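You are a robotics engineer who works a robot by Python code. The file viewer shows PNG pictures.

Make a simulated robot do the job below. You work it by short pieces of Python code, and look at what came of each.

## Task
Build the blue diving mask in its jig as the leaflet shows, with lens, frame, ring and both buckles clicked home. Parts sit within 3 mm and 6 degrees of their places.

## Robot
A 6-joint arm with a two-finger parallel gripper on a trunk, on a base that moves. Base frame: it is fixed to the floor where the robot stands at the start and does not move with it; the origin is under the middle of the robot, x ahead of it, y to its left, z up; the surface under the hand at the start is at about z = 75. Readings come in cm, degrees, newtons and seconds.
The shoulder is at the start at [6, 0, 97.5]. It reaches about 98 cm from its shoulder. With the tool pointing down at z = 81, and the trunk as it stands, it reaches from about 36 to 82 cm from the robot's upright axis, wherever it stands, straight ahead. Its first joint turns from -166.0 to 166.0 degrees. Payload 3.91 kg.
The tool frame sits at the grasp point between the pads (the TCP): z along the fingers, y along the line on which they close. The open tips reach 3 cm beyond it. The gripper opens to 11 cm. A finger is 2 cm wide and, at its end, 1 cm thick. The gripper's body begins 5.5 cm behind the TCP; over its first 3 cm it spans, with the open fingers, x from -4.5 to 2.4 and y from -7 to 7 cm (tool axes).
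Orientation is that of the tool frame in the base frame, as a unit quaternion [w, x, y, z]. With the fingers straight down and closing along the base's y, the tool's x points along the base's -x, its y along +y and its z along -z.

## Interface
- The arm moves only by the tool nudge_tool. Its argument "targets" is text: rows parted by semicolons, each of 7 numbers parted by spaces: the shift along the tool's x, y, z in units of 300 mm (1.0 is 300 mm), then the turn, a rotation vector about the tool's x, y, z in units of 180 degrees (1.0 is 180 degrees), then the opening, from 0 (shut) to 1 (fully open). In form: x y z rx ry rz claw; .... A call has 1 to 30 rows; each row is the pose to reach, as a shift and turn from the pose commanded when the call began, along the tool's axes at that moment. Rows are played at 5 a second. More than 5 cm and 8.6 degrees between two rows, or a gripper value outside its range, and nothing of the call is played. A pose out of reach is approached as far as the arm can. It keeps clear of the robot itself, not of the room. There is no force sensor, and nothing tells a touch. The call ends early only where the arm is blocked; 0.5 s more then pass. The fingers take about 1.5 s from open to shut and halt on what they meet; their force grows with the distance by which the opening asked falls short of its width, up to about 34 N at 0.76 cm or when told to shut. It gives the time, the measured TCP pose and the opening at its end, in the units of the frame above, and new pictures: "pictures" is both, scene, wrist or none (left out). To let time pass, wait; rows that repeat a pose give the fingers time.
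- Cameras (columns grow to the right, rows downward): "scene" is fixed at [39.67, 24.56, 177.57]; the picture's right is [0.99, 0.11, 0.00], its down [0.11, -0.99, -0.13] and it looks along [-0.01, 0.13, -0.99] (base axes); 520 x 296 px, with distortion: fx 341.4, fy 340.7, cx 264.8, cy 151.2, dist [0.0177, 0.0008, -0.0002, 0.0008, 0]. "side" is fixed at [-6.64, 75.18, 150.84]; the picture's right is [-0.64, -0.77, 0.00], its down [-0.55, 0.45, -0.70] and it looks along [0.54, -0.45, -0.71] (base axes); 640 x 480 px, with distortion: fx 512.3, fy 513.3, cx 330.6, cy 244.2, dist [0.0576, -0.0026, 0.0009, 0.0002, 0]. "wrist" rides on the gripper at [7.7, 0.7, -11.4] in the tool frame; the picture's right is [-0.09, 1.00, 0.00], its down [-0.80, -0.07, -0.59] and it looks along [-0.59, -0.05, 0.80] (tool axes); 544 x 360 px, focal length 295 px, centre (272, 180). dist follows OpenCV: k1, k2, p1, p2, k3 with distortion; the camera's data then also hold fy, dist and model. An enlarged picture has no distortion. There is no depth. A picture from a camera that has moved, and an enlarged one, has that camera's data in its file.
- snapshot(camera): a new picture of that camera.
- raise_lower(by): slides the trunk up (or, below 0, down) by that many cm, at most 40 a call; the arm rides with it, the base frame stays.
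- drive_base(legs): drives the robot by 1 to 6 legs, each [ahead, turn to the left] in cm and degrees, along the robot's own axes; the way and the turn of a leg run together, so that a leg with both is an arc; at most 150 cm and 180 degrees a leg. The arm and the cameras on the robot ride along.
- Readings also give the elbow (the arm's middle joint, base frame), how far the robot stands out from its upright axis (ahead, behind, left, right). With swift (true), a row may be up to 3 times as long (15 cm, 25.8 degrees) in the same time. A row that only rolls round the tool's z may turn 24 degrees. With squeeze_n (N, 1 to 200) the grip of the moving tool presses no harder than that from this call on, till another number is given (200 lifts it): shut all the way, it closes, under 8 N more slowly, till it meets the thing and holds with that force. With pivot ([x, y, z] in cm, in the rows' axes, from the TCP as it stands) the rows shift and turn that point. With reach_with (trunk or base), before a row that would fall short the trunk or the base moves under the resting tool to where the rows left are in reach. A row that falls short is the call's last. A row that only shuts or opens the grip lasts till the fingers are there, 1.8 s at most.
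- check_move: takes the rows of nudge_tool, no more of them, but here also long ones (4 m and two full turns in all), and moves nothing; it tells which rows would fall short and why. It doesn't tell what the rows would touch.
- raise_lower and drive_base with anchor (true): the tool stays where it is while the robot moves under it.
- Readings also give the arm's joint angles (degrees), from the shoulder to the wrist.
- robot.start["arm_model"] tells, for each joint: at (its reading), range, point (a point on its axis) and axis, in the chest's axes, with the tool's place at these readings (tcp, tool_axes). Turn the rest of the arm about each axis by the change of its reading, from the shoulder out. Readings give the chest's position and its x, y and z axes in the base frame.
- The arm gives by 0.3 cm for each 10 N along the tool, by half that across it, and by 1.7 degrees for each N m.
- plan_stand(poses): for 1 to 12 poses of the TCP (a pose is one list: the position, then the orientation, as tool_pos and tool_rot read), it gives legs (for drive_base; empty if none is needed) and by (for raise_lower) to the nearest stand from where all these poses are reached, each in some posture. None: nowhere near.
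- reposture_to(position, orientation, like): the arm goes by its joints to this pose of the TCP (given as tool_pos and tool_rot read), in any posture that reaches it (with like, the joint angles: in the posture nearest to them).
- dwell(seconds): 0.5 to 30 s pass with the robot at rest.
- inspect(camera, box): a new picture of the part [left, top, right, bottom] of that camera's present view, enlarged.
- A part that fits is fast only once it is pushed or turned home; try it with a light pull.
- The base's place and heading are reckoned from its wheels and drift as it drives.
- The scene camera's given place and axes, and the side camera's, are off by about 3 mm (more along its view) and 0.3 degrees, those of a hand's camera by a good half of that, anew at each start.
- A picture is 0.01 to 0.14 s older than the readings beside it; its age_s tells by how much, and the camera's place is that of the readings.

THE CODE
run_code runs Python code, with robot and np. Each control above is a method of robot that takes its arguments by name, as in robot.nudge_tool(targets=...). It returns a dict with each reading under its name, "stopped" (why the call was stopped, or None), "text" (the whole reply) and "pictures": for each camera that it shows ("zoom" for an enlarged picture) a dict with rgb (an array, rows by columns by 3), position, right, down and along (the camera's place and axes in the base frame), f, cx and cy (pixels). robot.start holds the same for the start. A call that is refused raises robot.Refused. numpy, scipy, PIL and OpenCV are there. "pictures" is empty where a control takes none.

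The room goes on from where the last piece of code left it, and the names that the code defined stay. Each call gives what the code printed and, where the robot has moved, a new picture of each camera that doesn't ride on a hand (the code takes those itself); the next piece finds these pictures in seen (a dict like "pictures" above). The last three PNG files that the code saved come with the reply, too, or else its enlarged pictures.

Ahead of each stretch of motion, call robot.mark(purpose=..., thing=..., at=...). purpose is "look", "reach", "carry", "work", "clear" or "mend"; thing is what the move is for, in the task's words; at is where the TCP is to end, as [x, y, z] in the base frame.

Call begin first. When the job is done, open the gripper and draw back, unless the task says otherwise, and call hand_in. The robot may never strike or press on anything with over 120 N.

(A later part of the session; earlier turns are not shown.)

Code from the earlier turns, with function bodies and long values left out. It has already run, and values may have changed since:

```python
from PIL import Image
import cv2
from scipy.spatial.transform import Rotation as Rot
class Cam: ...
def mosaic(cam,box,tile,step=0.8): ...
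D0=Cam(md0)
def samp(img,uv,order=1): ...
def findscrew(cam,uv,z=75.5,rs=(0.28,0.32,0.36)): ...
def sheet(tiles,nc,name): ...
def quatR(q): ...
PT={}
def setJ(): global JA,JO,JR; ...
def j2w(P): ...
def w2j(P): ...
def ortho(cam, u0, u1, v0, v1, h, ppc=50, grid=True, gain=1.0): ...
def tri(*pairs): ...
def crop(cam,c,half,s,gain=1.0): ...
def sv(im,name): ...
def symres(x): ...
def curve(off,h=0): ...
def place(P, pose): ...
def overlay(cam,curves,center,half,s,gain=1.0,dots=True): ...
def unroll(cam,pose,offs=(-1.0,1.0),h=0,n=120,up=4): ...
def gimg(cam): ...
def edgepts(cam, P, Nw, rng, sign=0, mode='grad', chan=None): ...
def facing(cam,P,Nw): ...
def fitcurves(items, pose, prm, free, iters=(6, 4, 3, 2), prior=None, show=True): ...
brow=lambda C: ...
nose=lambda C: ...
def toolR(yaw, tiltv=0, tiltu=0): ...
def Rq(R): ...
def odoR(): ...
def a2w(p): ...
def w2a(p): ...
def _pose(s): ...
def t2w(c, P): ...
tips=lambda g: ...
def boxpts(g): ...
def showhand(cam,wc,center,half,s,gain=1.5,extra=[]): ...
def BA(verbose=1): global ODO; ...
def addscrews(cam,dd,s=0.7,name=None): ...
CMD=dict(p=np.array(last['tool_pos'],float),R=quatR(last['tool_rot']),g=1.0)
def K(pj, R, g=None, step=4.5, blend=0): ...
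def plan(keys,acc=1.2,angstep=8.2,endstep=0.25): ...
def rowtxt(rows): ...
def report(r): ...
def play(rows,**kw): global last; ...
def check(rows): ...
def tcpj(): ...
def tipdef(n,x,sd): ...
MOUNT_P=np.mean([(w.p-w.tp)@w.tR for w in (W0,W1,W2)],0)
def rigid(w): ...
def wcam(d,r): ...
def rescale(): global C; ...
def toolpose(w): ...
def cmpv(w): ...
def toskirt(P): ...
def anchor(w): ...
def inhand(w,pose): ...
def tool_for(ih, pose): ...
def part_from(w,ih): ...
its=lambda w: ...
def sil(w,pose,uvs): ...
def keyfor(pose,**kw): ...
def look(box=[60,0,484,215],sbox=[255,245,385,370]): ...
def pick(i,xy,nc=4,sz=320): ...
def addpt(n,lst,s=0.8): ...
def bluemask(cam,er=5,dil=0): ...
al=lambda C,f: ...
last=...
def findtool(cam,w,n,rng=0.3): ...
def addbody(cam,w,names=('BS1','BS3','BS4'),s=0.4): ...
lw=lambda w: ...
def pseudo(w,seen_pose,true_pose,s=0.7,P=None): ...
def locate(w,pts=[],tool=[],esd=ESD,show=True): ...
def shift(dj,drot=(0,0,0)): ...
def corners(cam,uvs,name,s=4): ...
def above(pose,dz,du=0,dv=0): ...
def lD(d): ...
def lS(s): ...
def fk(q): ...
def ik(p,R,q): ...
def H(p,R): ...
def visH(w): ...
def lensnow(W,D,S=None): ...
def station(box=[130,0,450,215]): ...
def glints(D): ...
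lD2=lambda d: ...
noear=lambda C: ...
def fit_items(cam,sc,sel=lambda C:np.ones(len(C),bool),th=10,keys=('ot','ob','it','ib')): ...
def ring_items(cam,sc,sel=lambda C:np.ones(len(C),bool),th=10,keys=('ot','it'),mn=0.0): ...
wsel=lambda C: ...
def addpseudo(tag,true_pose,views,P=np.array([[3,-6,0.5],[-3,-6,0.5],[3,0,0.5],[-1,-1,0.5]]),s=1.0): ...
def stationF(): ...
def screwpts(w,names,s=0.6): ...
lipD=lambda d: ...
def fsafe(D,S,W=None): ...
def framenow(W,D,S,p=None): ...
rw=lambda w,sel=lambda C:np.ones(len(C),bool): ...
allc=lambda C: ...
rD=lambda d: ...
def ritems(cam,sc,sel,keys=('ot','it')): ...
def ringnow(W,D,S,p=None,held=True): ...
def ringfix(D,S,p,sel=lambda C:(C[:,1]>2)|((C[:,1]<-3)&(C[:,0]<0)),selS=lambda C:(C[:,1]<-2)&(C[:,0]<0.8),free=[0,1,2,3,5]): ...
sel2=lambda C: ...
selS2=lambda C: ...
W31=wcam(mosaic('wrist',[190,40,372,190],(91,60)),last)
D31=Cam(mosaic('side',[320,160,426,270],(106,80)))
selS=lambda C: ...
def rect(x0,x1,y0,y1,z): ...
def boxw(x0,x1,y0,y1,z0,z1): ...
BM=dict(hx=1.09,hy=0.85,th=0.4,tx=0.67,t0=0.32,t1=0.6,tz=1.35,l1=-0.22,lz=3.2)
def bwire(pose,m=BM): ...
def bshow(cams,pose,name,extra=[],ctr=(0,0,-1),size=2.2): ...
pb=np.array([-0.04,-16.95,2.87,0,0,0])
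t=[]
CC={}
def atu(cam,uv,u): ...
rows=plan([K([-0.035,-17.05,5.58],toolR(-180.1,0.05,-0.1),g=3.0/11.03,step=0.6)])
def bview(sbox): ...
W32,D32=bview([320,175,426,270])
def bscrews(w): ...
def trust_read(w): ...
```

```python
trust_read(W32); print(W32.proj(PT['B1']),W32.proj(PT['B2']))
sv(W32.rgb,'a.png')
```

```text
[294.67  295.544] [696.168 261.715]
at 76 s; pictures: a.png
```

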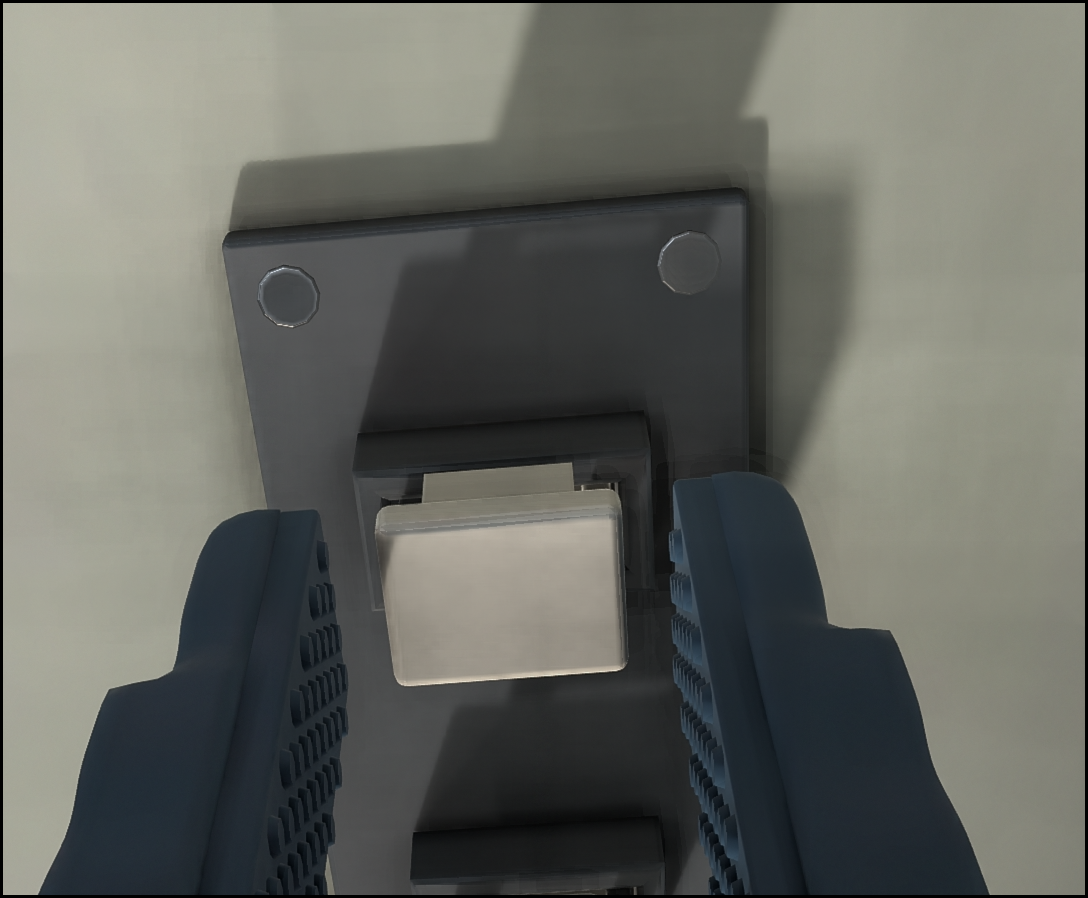

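```python
ES=np.array([.1,.1,.1,.08,.08,.08])
locate(W32,[(PT['B1'],np.array([288.5,296.]),1.0),(PT['B2'],np.array([688.5,262.]),1.0)],addbody(D32,W32,('BP1','BP2','BP3')),ES)
pv,_=toolpose(W32); print('tip below head top',pb[2]-(pv[2]-3))
assert 0.25<pb[2]-(pv[2]-3)<0.45
r=play([(CMD['p'],CMD['R'],0.0)],squeeze_n=28)
W33,D33=bview([320,175,426,270]); trust_read(W33)
sv(W33.rgb,'a.png'); print(W33.proj(PT['B1']),W33.proj(PT['B2']))
```

```text
res [-0.1 -0.2  1.  -0.2 -0.2  0.2 -1.1 -0.2]
vis [ -0.03  -17.061   5.465] read [-0.051  0.006 -0.013] [-0.06  0.13 -0.11] cam [ 0.183 -0.096  0.085] [-0.08  0.14  0.08] cmd [-0.005  0.011  0.115] [-0.32  0.21 -0.25]
tip below head top 0.40509847174571245
t 77.3 stopped None grip 2.09 TCP jig [ -0.01  -17.042   5.592] meas-cmd (jig axes) [0.025 0.008 0.012] rot [ 0.231 -0.237  0.14 ] J [36.5, 20.6, 0.0, 133.9, 0.2, 25.5, 91.1] trunk [-40.0, 21.0]
[288.281 292.879] [686.84 259.02]
at 77 s; pictures: scene, side, a.png
```

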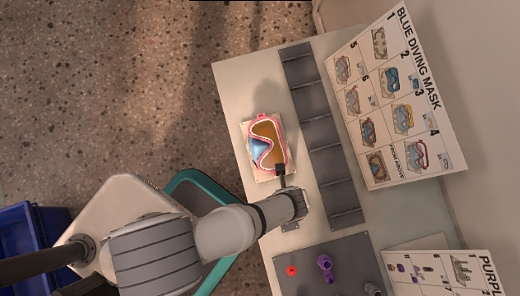

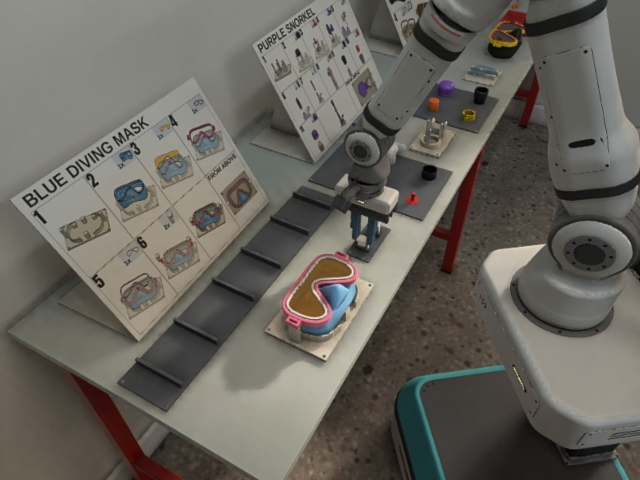

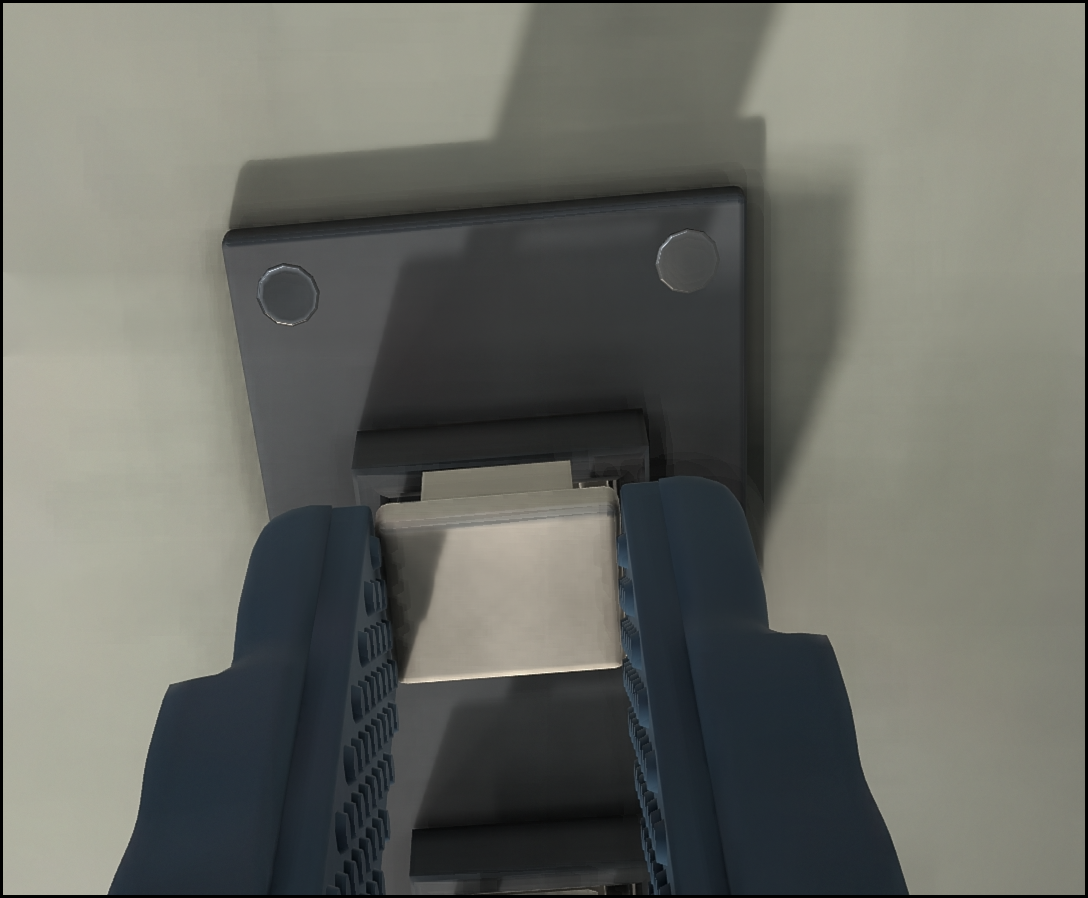

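```python
locate(W33,[(PT['B1'],np.array([288,294.]),1.0),(PT['B2'],np.array([686.5,260.]),1.0)],addbody(D33,W33,('BP1','BP2','BP3')),ES)
ih=inhand(W33,pb); print(ih)
pFr=np.array([0.0,-0.012,4.63,-0.05,-0.4,0.55])
seatB1=above(pFr,1.37,0.48,-9.185); print(seatB1)
p0=tcpj()
kk1=keyfor(above(seatB1,1.7,0,-0.15),step=1.0)
rows=plan([K(p0+[0,0,2.0],odoR()@CMD['R'],g=0,step=0.8,blend=0.5),keyfor(above(seatB1,2.2,0,-3.0),step=2.5,blend=2.0),kk1])
check(rows)
for p,R,g in rows: print(w2j(a2w(p))+(JR.T@odoR()@R)@ih[0])
robot.mark(purpose='carry',thing='first buckle',at=[float(a) for a in keyfor(seatB1)['p']])
r=play(rows)
W34,D34=bview([305,200,411,290]); trust_read(W34)
sv(W34.rgb,'a.png'); sv(cv2.resize(D34.rgb,None,fx=1.7,fy=1.7,interpolation=cv2.INTER_CUBIC),'b.png')
```

```text
res [-0.2 -0.   0.6 -0.   0.3  0.3 -0.8 -0.5]
vis [ -0.015 -17.046   5.551] read [0.005 0.004 0.041] [-0.03 -0.03 -0.09] cam [ 0.255 -0.154 -0.024] [0.01 0.14 0.08] cmd [-0.02  -0.004  0.029] [-0.25  0.21 -0.23]
(array([ 0.089, -0.032,  2.681]), array([[-0.002,  1.   ,  0.003],
       [ 1.   ,  0.002,  0.003],
       [ 0.003,  0.003, -1.   ]]))
[ 0.559 -9.191  6.011 -0.05  -0.4    0.55 ]
9 rows; every row is in reach
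[ -0.069 -16.966   3.629]
[ -0.069 -16.966   4.4  ]
[ -0.021 -16.602   5.15 ]
[  0.176 -15.135   6.17 ]
[  0.423 -13.233   7.435]
[  0.523 -11.949   7.874]
[  0.553 -10.99    7.946]
[  0.554 -10.035   7.834]
[ 0.548 -9.339  7.711]
t 79.6 stopped None grip 2.09 TCP jig [ 0.554 -9.296 10.262] meas-cmd (jig axes) [-0.002  0.138 -0.13 ] rot [ 0.059 -0.297  0.024] J [25.0, 15.4, 0.0, 130.3, 0.1, 33.5, 102.2] trunk [-40.0, 21.0]
at 80 s; pictures: scene, side, a.png, b.png
```

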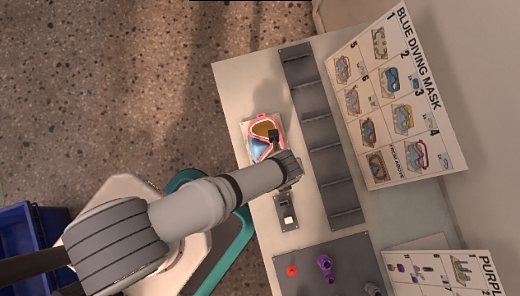

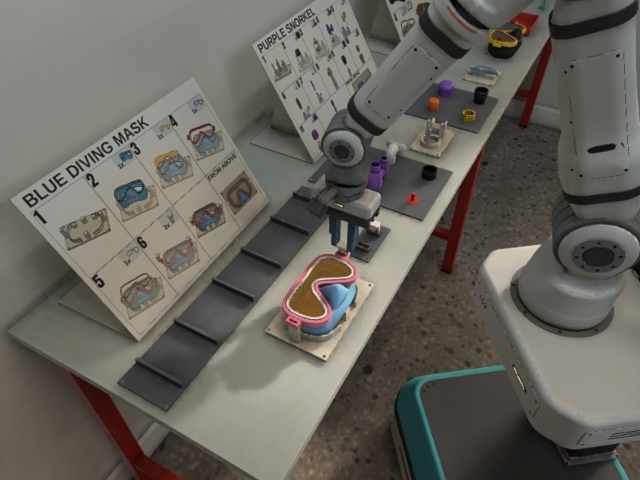

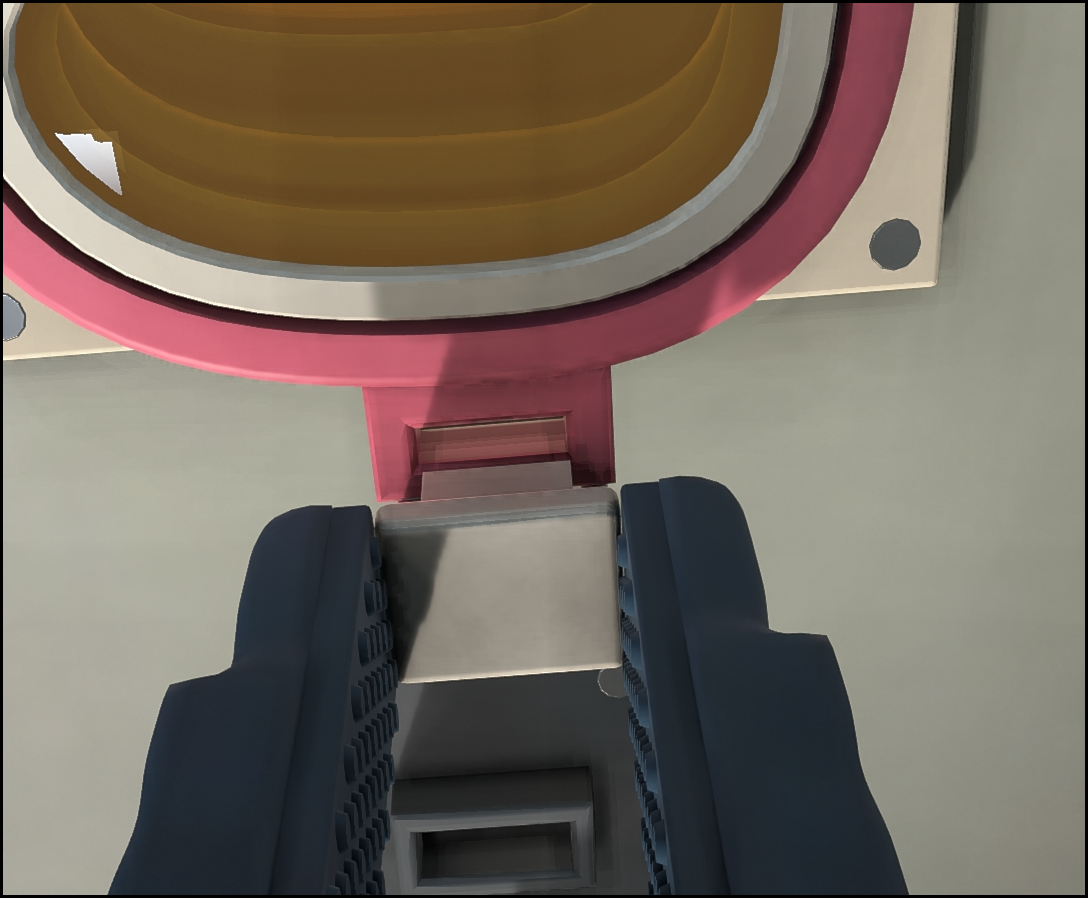

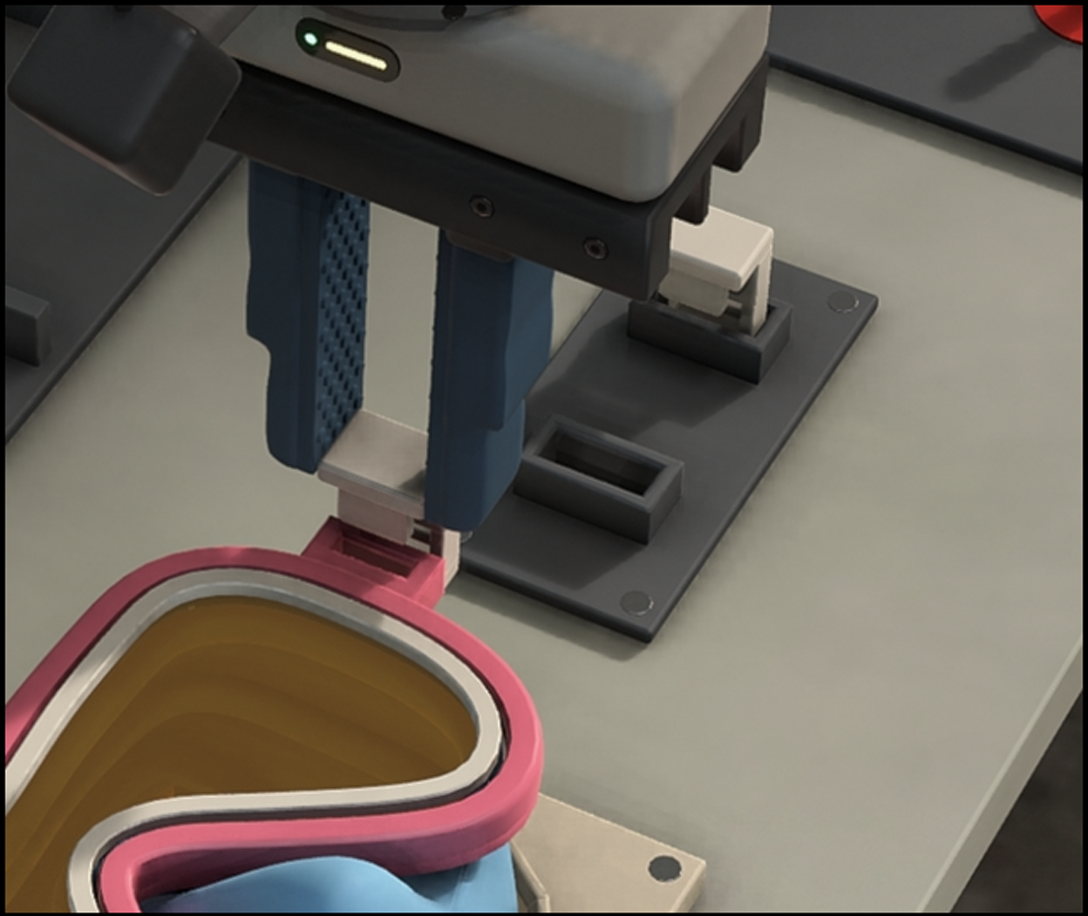

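```python
def earwire(pose,sg):
    a=lambda w_:place(w_*[1,sg,1],pose)
    return [a(rect(0.48-1.195,0.48+1.195,8.0,9.195,0.97)),a(rect(0.48-.745,0.48+.745,8.415,8.825,0.85))]
locate(W34,[(PT['J3'],np.array([894.5,244.]),1.0),(PT['J4'],np.array([0.5,317.5]),2.0)],addbody(D34,W34,('BP1','BP2','BP3')),ES)
pb34=part_from(W34,ih); print(pb34,seatB1)
def rel(pose,seat): return ((pose[:3]-seat[:3])@Rot.from_euler('xyz',seat[3:],degrees=True).as_matrix()).round(3), np.degrees((Rot.from_euler('xyz',pose[3:],degrees=True)*Rot.from_euler('xyz',seat[3:],degrees=True).inv()).as_rotvec()).round(2)
print(rel(pb34,seatB1))
bshow([W34,D34],pb34,'a.png',extra=earwire(pFr,-1),ctr=(0,0.5,-1.3),size=1.8)
```

```text
res [ 0.7  0.1  0.  -1.2  0.   0.4 -1.  -0.3]
vis [ 0.527 -9.376 10.355] read [ 0.027  0.081 -0.093] [-0.11  0.09  0.02] cam [ 0.111 -0.031 -0.036] [-0.08  0.22 -0.01] cmd [ 0.028 -0.057  0.037] [-0.16  0.39 -0.01]
[ 0.538 -9.275  7.675  0.11  -0.792  0.555] [ 0.559 -9.191  6.011 -0.05  -0.4    0.55 ]
(array([-0.01 , -0.085,  1.663]), array([ 0.16, -0.39,  0.01]))
at 80 s; pictures: a.png
```

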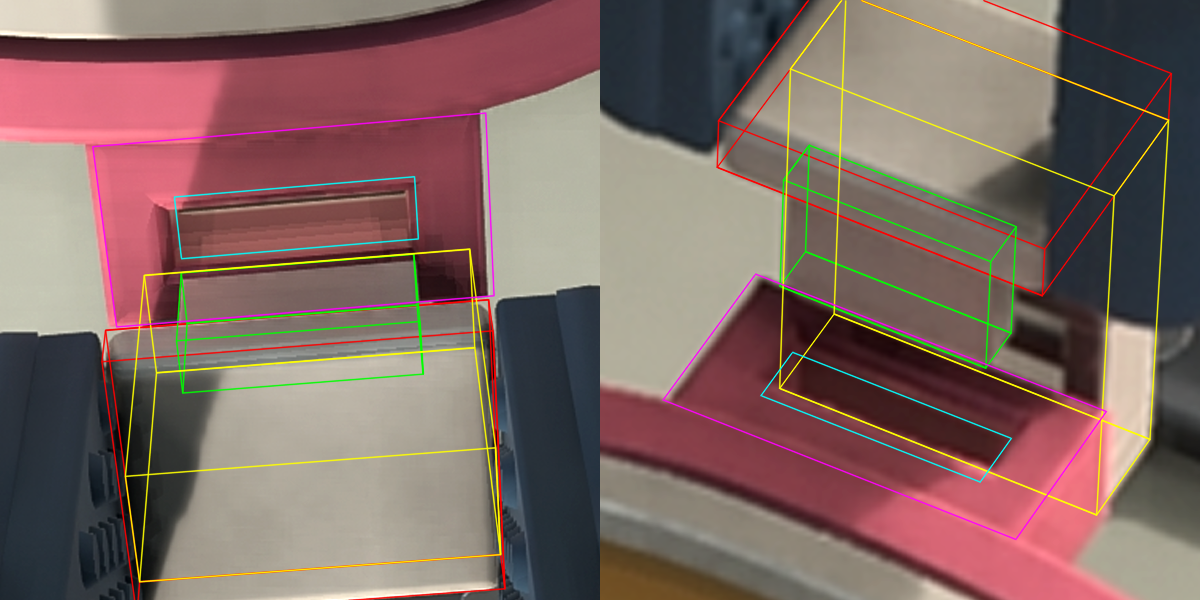

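```python
import inspect as _i
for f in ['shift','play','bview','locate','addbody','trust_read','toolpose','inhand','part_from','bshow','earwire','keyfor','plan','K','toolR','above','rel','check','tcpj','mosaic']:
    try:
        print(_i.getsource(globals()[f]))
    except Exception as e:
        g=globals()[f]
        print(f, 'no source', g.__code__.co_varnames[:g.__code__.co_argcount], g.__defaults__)
print(CMD)
print(tcpj())
print(ih)
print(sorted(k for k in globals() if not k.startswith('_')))
```

```text
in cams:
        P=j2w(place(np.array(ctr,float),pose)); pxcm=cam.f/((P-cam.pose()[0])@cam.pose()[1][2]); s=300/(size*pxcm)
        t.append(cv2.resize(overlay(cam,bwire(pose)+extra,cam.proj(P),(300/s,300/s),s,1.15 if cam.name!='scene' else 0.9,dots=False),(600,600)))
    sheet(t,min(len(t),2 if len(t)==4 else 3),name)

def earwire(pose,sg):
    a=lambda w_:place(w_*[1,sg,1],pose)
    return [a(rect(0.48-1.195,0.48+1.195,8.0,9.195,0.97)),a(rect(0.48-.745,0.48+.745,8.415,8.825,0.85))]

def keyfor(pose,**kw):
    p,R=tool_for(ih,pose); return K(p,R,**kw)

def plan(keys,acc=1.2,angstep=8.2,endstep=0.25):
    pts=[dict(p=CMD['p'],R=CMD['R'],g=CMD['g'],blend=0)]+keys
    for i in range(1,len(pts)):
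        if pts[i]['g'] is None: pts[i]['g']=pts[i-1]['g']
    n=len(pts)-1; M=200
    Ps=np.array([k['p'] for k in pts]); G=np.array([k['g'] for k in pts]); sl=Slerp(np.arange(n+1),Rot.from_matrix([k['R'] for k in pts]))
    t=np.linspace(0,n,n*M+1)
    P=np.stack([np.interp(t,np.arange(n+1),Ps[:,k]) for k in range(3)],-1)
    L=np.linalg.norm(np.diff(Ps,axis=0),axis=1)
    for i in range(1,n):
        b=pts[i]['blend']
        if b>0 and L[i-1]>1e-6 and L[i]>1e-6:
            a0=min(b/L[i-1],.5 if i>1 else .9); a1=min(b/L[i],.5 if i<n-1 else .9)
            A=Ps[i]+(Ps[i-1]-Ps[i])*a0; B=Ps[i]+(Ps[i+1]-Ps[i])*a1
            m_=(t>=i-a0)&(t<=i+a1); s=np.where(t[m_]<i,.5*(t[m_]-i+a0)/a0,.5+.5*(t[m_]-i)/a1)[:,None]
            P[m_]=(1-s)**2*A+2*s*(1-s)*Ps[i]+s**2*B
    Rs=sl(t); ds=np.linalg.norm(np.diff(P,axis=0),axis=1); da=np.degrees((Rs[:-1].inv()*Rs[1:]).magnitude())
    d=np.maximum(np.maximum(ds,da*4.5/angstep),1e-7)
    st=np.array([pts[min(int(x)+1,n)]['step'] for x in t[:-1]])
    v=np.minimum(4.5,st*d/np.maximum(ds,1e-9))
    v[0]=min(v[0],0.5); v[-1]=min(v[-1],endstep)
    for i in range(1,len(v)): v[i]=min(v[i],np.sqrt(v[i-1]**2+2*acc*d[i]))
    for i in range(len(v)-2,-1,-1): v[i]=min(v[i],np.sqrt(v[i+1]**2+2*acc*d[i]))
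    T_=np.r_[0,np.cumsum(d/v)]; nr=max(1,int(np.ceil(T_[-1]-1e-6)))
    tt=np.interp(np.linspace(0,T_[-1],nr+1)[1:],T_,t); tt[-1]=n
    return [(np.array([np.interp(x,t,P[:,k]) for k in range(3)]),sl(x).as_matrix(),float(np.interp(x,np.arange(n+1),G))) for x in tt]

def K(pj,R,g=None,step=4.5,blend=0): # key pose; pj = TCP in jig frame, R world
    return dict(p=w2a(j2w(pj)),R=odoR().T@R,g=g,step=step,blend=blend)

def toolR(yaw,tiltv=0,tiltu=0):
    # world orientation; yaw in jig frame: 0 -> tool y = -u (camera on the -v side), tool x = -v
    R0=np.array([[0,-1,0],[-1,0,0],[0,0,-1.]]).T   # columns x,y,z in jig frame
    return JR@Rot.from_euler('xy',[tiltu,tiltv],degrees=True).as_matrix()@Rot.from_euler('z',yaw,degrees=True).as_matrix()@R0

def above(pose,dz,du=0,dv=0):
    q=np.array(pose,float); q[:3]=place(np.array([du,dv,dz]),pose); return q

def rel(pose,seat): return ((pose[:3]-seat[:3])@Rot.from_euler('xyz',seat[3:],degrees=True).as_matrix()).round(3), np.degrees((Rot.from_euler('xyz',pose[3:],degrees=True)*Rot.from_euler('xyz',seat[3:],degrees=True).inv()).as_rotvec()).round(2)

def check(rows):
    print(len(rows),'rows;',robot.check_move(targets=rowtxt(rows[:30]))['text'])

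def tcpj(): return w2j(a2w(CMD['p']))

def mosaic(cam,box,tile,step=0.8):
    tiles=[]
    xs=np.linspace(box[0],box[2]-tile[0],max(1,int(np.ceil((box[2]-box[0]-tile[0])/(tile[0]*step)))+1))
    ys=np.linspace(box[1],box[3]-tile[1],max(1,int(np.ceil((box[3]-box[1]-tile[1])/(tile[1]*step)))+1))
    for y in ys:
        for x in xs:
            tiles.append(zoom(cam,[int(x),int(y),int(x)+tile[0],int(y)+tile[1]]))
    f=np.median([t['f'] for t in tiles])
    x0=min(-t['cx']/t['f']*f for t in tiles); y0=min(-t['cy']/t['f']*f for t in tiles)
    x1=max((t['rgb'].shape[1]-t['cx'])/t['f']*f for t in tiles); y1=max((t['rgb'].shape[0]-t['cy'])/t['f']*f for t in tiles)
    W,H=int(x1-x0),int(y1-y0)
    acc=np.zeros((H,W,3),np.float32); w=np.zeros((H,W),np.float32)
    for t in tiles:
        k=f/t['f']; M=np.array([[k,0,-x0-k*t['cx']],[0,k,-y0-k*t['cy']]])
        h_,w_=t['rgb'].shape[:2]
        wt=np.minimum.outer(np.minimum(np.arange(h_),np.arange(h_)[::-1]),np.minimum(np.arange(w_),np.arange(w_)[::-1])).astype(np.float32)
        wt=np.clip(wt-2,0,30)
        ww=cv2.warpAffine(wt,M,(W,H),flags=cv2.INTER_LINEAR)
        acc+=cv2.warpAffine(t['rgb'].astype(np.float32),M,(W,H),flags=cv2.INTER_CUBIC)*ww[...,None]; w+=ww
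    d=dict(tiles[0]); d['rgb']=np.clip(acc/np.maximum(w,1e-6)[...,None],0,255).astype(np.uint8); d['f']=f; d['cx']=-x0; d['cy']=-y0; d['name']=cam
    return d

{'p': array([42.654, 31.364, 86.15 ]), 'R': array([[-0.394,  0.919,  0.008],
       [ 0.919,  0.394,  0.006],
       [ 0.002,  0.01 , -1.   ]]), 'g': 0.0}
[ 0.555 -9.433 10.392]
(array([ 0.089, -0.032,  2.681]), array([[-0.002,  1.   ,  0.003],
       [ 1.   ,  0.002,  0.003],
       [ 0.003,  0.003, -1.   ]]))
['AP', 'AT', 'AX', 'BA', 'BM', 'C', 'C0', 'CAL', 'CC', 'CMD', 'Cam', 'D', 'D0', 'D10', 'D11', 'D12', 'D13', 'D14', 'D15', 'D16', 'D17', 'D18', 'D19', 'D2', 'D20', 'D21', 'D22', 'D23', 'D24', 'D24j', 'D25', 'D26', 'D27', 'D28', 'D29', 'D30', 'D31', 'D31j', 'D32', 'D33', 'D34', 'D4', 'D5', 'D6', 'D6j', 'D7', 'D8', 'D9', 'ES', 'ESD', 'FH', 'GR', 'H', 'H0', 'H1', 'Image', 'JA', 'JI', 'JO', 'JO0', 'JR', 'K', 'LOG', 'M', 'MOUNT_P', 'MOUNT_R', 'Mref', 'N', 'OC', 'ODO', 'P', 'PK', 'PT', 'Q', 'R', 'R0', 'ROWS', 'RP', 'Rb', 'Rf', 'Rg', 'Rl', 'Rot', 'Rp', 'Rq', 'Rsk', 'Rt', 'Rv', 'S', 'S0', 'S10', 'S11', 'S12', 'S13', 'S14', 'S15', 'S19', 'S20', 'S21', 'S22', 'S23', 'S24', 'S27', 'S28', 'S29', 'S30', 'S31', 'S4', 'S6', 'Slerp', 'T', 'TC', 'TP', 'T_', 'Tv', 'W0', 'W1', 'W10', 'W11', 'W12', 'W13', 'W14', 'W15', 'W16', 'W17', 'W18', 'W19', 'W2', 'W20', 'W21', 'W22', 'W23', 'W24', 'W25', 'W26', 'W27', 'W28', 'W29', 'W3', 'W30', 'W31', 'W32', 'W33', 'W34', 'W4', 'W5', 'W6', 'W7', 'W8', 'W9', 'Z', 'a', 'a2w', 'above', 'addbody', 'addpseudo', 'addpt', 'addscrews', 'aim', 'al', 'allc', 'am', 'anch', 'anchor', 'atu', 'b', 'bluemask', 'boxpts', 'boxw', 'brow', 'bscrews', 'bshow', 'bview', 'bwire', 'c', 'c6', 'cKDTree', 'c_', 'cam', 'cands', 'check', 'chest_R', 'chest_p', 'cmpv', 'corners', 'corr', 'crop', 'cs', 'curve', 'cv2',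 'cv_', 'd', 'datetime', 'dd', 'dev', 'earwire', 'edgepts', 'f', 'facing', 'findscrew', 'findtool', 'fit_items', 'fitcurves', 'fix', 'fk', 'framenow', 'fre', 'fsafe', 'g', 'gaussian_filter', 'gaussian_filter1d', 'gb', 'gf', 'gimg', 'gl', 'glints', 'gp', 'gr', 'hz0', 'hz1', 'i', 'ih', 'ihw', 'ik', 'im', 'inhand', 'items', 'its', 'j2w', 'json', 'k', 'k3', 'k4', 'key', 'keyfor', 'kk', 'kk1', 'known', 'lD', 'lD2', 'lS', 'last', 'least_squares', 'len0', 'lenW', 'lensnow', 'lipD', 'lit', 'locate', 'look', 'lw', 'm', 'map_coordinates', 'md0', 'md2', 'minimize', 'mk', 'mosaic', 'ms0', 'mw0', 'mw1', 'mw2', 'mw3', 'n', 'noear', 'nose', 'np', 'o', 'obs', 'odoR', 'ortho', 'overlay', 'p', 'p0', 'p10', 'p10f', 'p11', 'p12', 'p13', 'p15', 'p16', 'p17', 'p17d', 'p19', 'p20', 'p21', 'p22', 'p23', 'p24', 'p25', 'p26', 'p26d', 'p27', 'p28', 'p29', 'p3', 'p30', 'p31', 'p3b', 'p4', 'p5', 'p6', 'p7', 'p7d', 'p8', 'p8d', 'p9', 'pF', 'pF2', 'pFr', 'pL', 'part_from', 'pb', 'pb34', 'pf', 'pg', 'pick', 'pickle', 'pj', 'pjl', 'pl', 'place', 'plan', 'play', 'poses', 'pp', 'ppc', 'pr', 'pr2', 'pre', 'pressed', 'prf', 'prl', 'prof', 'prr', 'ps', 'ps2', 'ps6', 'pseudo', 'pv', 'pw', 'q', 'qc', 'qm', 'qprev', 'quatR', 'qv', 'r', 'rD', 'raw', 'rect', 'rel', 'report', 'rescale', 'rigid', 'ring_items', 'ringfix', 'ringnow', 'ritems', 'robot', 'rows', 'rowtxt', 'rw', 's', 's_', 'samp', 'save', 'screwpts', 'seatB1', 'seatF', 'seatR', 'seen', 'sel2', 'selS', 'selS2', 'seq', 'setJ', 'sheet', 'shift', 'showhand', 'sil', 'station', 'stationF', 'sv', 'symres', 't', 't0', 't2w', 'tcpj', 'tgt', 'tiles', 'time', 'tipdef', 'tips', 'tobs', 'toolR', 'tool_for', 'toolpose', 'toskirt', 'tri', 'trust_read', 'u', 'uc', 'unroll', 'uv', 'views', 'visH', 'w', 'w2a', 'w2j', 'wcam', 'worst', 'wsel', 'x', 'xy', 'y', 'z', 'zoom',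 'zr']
at 80 s; pictures: none, as the robot has not moved
```

```python
rows=[shift(d)+(0.0,) for d in ([-0.025,0.045,-0.25],[-0.035,0.06,-0.5],[-0.035,0.06,-0.66])]
r=play(rows)
W35,D35=bview([305,200,411,290])
trust_read(W35)
print(toolpose(W35)[0], part_from(W35,ih))
sv(W35.rgb,'w35.png') if False else None
for n in ['J3','J4','B1','B2','B3','B4']:
    print(n, W35.proj(PT[n]).round(1), W35.rgb.shape)
Image.fromarray(W35.rgb).save('w35.png'); Image.fromarray(D35.rgb).save('d35.png')
```

```text
t 80.5 stopped None grip 2.09 TCP jig [ 0.6   -9.261  9.732] meas-cmd (jig axes) [ 0.08   0.112 -0.   ] rot [ 0.059 -0.297  0.024] J [24.9, 16.3, 0.0, 130.5, 0.1, 32.4, 102.2] trunk [-40.0, 21.0]
[ 0.6   -9.261  9.732] [ 0.604 -9.167  7.051 -0.042 -0.636  0.525]
J3 [901.5 268.2] (898, 1088, 3)
J4 [-11.7 339.9] (898, 1088, 3)
B1 [342.  726.1] (898, 1088, 3)
B2 [616.7 706.5] (898, 1088, 3)
B3 [ 635.5 1174.8] (898, 1088, 3)
B4 [ 410.7 1188.9] (898, 1088, 3)
at 81 s; pictures: scene, side, w35.png, d35.png
```

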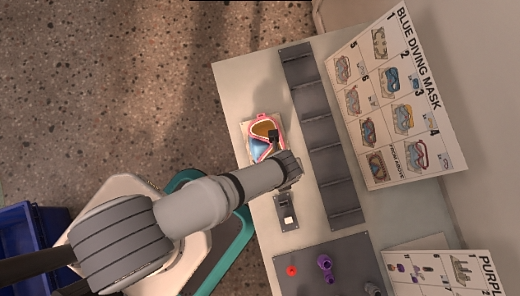

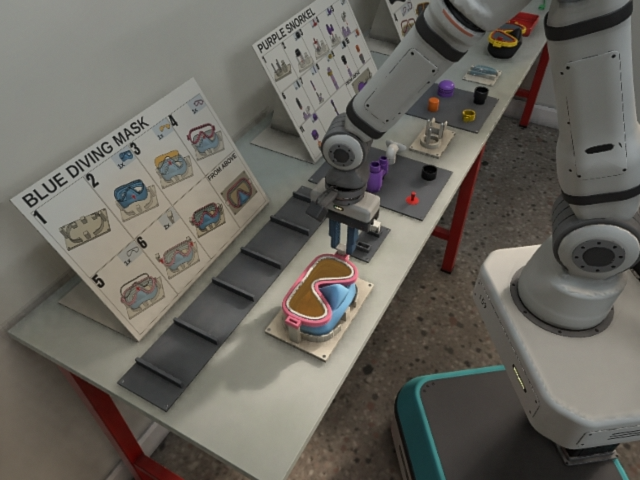

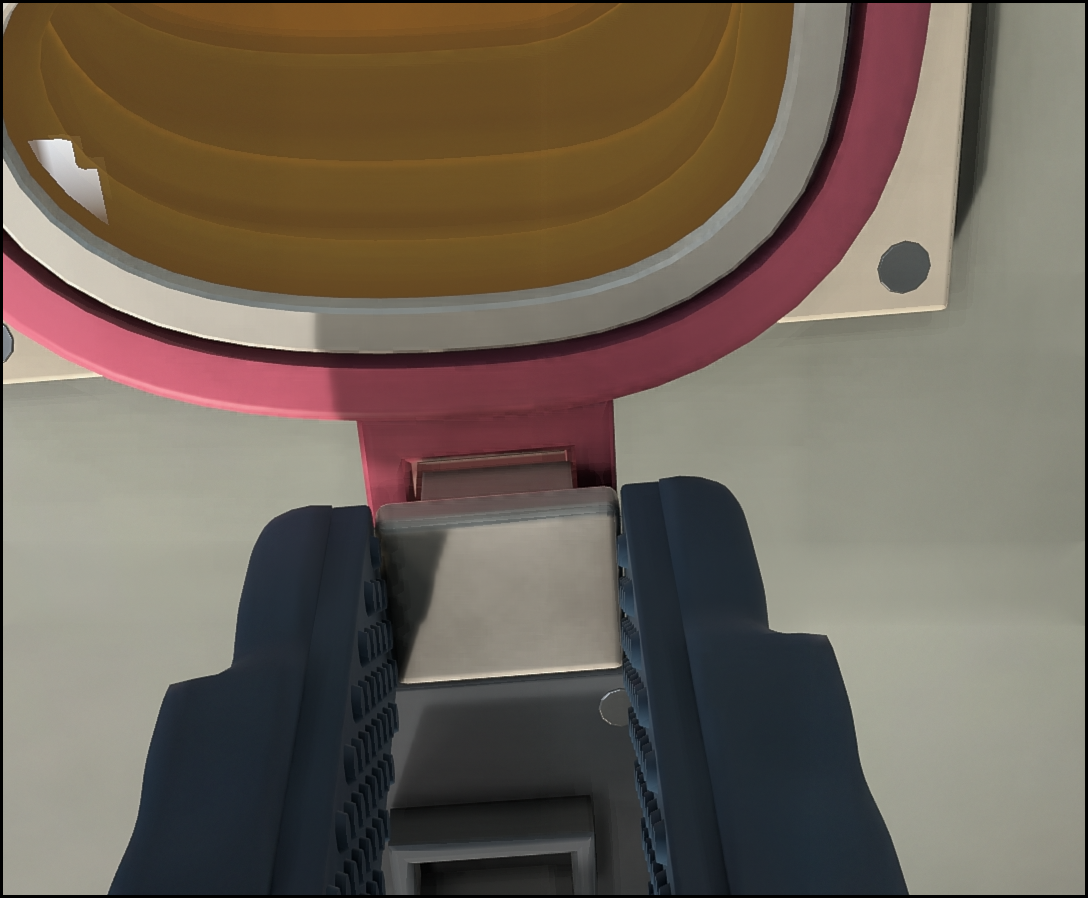

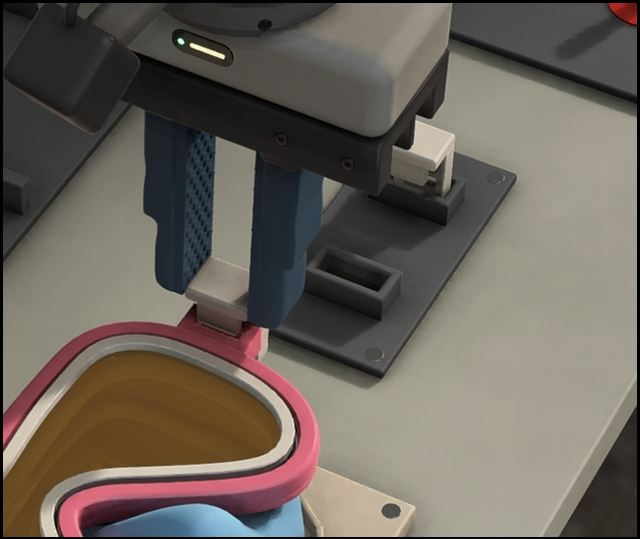

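```python
pts=screwpts(W35,['J3'])+[(PT['B2'],np.array([618,707.]),1.0)]
print([p_[1] for p_ in pts])
locate(W35,pts,addbody(D35,W35,('BP1','BP2','BP3','BP4')),ES)
pb35=part_from(W35,ih); print(pb35, rel(pb35,seatB1))
bshow([W35,D35],pb35,'b.png',extra=earwire(pFr,-1),ctr=(0,0.5,-1.2),size=1.6)
im=cv2.resize(W35.rgb[400:560,350:650],None,fx=4,fy=4,interpolation=cv2.INTER_CUBIC); sv(np.clip(im*1.5,0,255).astype(np.uint8),'c.png')
```

```text
[array([905.452, 267.213]), array([618., 707.])]
res [-0.2 -0.1  1.1 -0.5  0.1  0.4 -1.  -0. ]
vis [ 0.542 -9.309  9.711] read [0.059 0.049 0.021] [-0.11  0.03 -0.06] cam [ 0.231 -0.114 -0.037] [-0.19  0.15 -0.15] cmd [-0.022 -0.064  0.021] [-0.16  0.33 -0.08]
[ 0.55  -9.208  7.03   0.106 -0.729  0.63 ] (array([-0.002, -0.018,  1.019]), array([ 0.16, -0.33,  0.08]))
at 81 s; pictures: b.png, c.png
```

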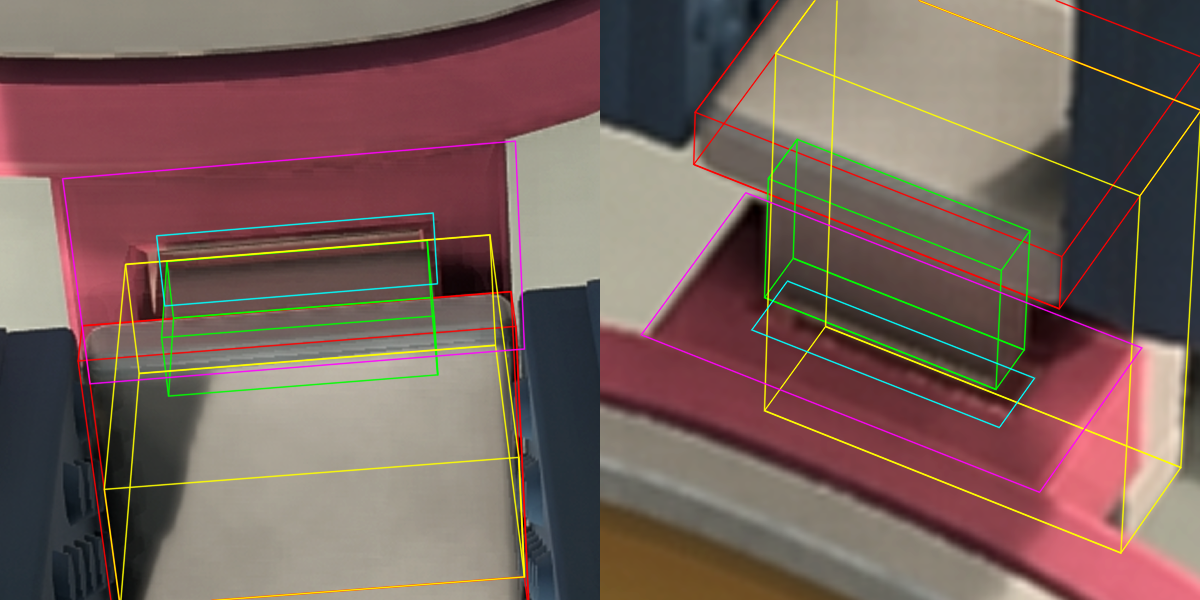

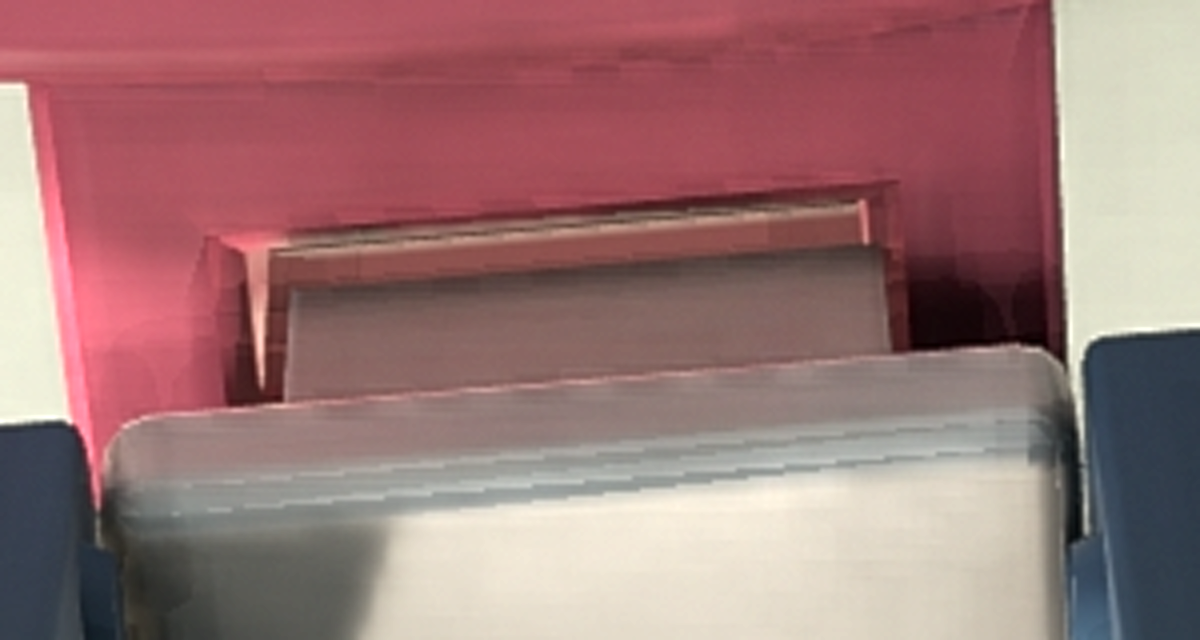

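```python
rows=[shift(d)+(0.0,) for d in ([-0.065,-0.01,-0.08],[-0.07,-0.01,-0.3],[-0.07,-0.01,-0.58],[-0.07,-0.01,-0.82])]
r=play(rows)
W36,D36=bview([305,200,411,290])
trust_read(W36)
print(toolpose(W36)[0], part_from(W36,ih))
sv(W36.rgb,'w36.png'); sv(D36.rgb,'d36.png')
```

```text
t 81.7 stopped None grip 2.09 TCP jig [ 0.344 -9.252  8.952] meas-cmd (jig axes) [-0.106  0.131  0.04 ] rot [ 0.153 -0.231  0.024] J [25.0, 17.1, 0.0, 131.0, 0.2, 31.1, 102.1] trunk [-40.0, 21.0]
[ 0.344 -9.252  8.952] [ 0.348 -9.151  6.271  0.108 -0.64   0.561]
at 82 s; pictures: scene, side, w36.png, d36.png
```

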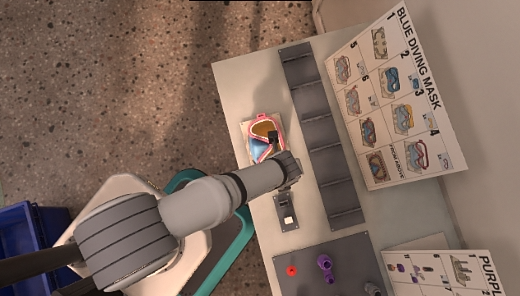

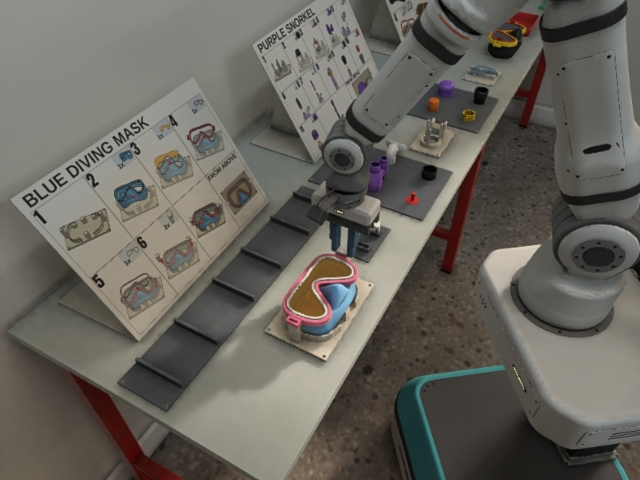

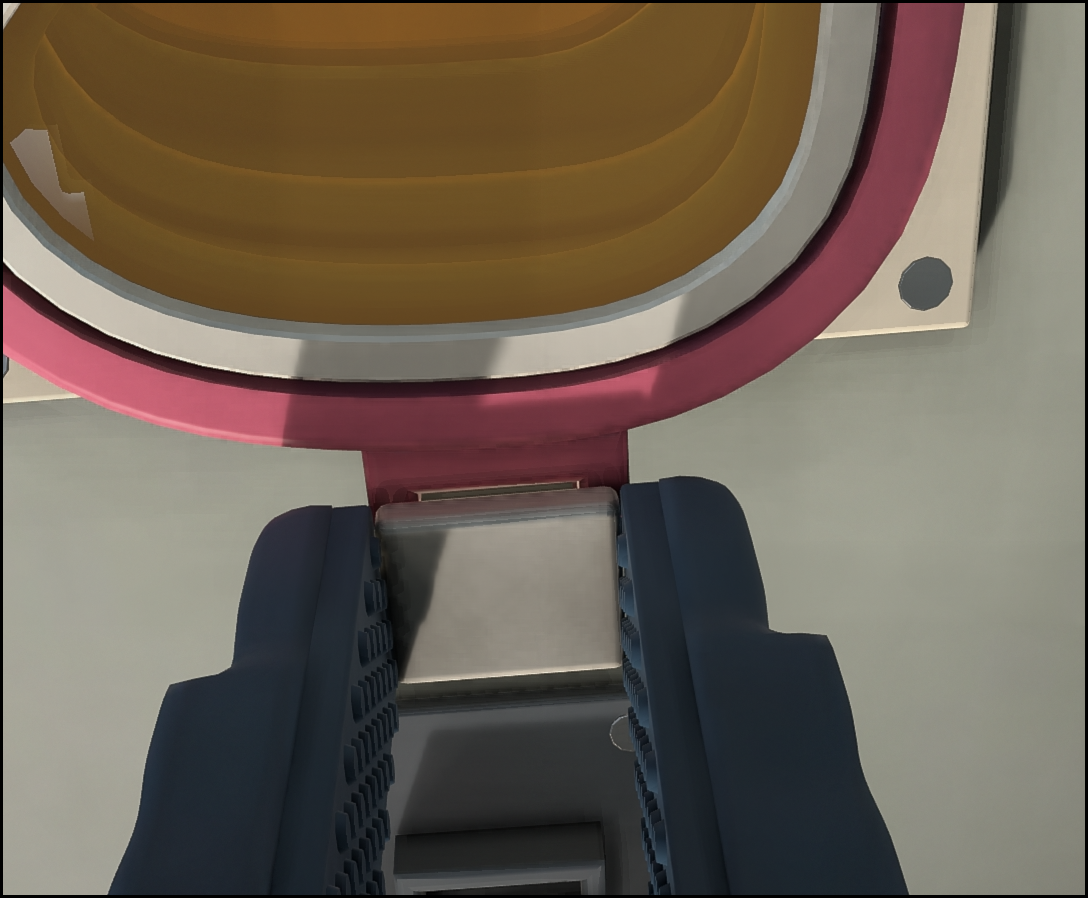

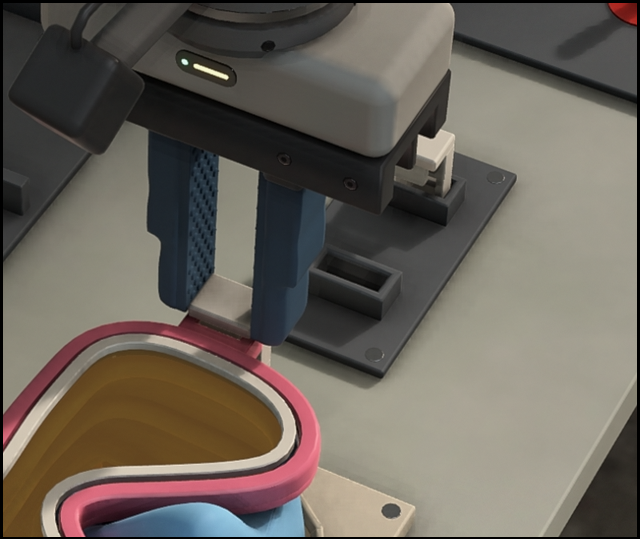

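```python
def bloc(W,D,jn,extra=[],body=('BP1','BP2','BP3','BP4')):
    trust_read(W)
    pts=screwpts(W,jn)+extra
    locate(W,pts,addbody(D,W,body),ES)
    return part_from(W,ih)
pb36=bloc(W36,D36,['J3'],[(PT['B2'],np.array([628,733.]),1.5)]); print(pb36,rel(pb36,seatB1))
C36=dict(p=CMD['p'].copy(),R=CMD['R'].copy())
robot.mark(purpose='work',thing='first buckle',at=[float(a) for a in w2a(j2w(tcpj()+[0,0,-0.2]))])
r=play([shift([0,0,-d])+(0.0,) for d in (0.2,0.45,0.7,0.95)])
W37,D37=bview([305,200,411,290])
pb37=bloc(W37,D37,['J3'],[]); print(pb37,rel(pb37,seatB1))
sv(W37.rgb,'w37.png'); sv(D37.rgb,'d37.png')
```

```text
res [ 0.   0.1  1.  -0.8  0.2  0.1 -0.7 -0.1]
vis [ 0.459 -9.392  8.909] read [-0.114  0.14   0.043] [-0.06  0.08 -0.03] cam [ 0.132 -0.122  0.007] [-0.03  0.07 -0.05] cmd [-0.008  0.009  0.003] [-0.21  0.31 -0.05]
[ 0.466 -9.289  6.229  0.153 -0.711  0.6  ] (array([-0.092, -0.097,  0.218]), array([ 0.21, -0.31,  0.05]))
t 82.6 stopped None grip 2.11 TCP jig [ 0.367 -9.38   8.762] meas-cmd (jig axes) [-0.084  0.003  0.8  ] rot [ 0.059 -0.297  0.024] J [25.0, 17.6, 0.0, 130.9, 0.0, 30.6, 102.4] trunk [-40.0, 21.0]
res [ 0.5 -0.1  0.1  0.2 -0.9 -0.3]
vis [ 0.453 -9.37   8.784] read [-0.087 -0.011 -0.022] [-0.06  0.18  0.04] cam [ 0.208 -0.185 -0.076] [-0.03  0.08 -0.1 ] cmd [-0.003 -0.014 -0.822] [-0.11  0.48  0.01]
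[ 0.469 -9.271  6.103  0.056 -0.88   0.535] (array([-0.09 , -0.079,  0.093]), array([ 0.11, -0.48, -0.01]))
at 83 s; pictures: scene, side, w37.png, d37.png
```

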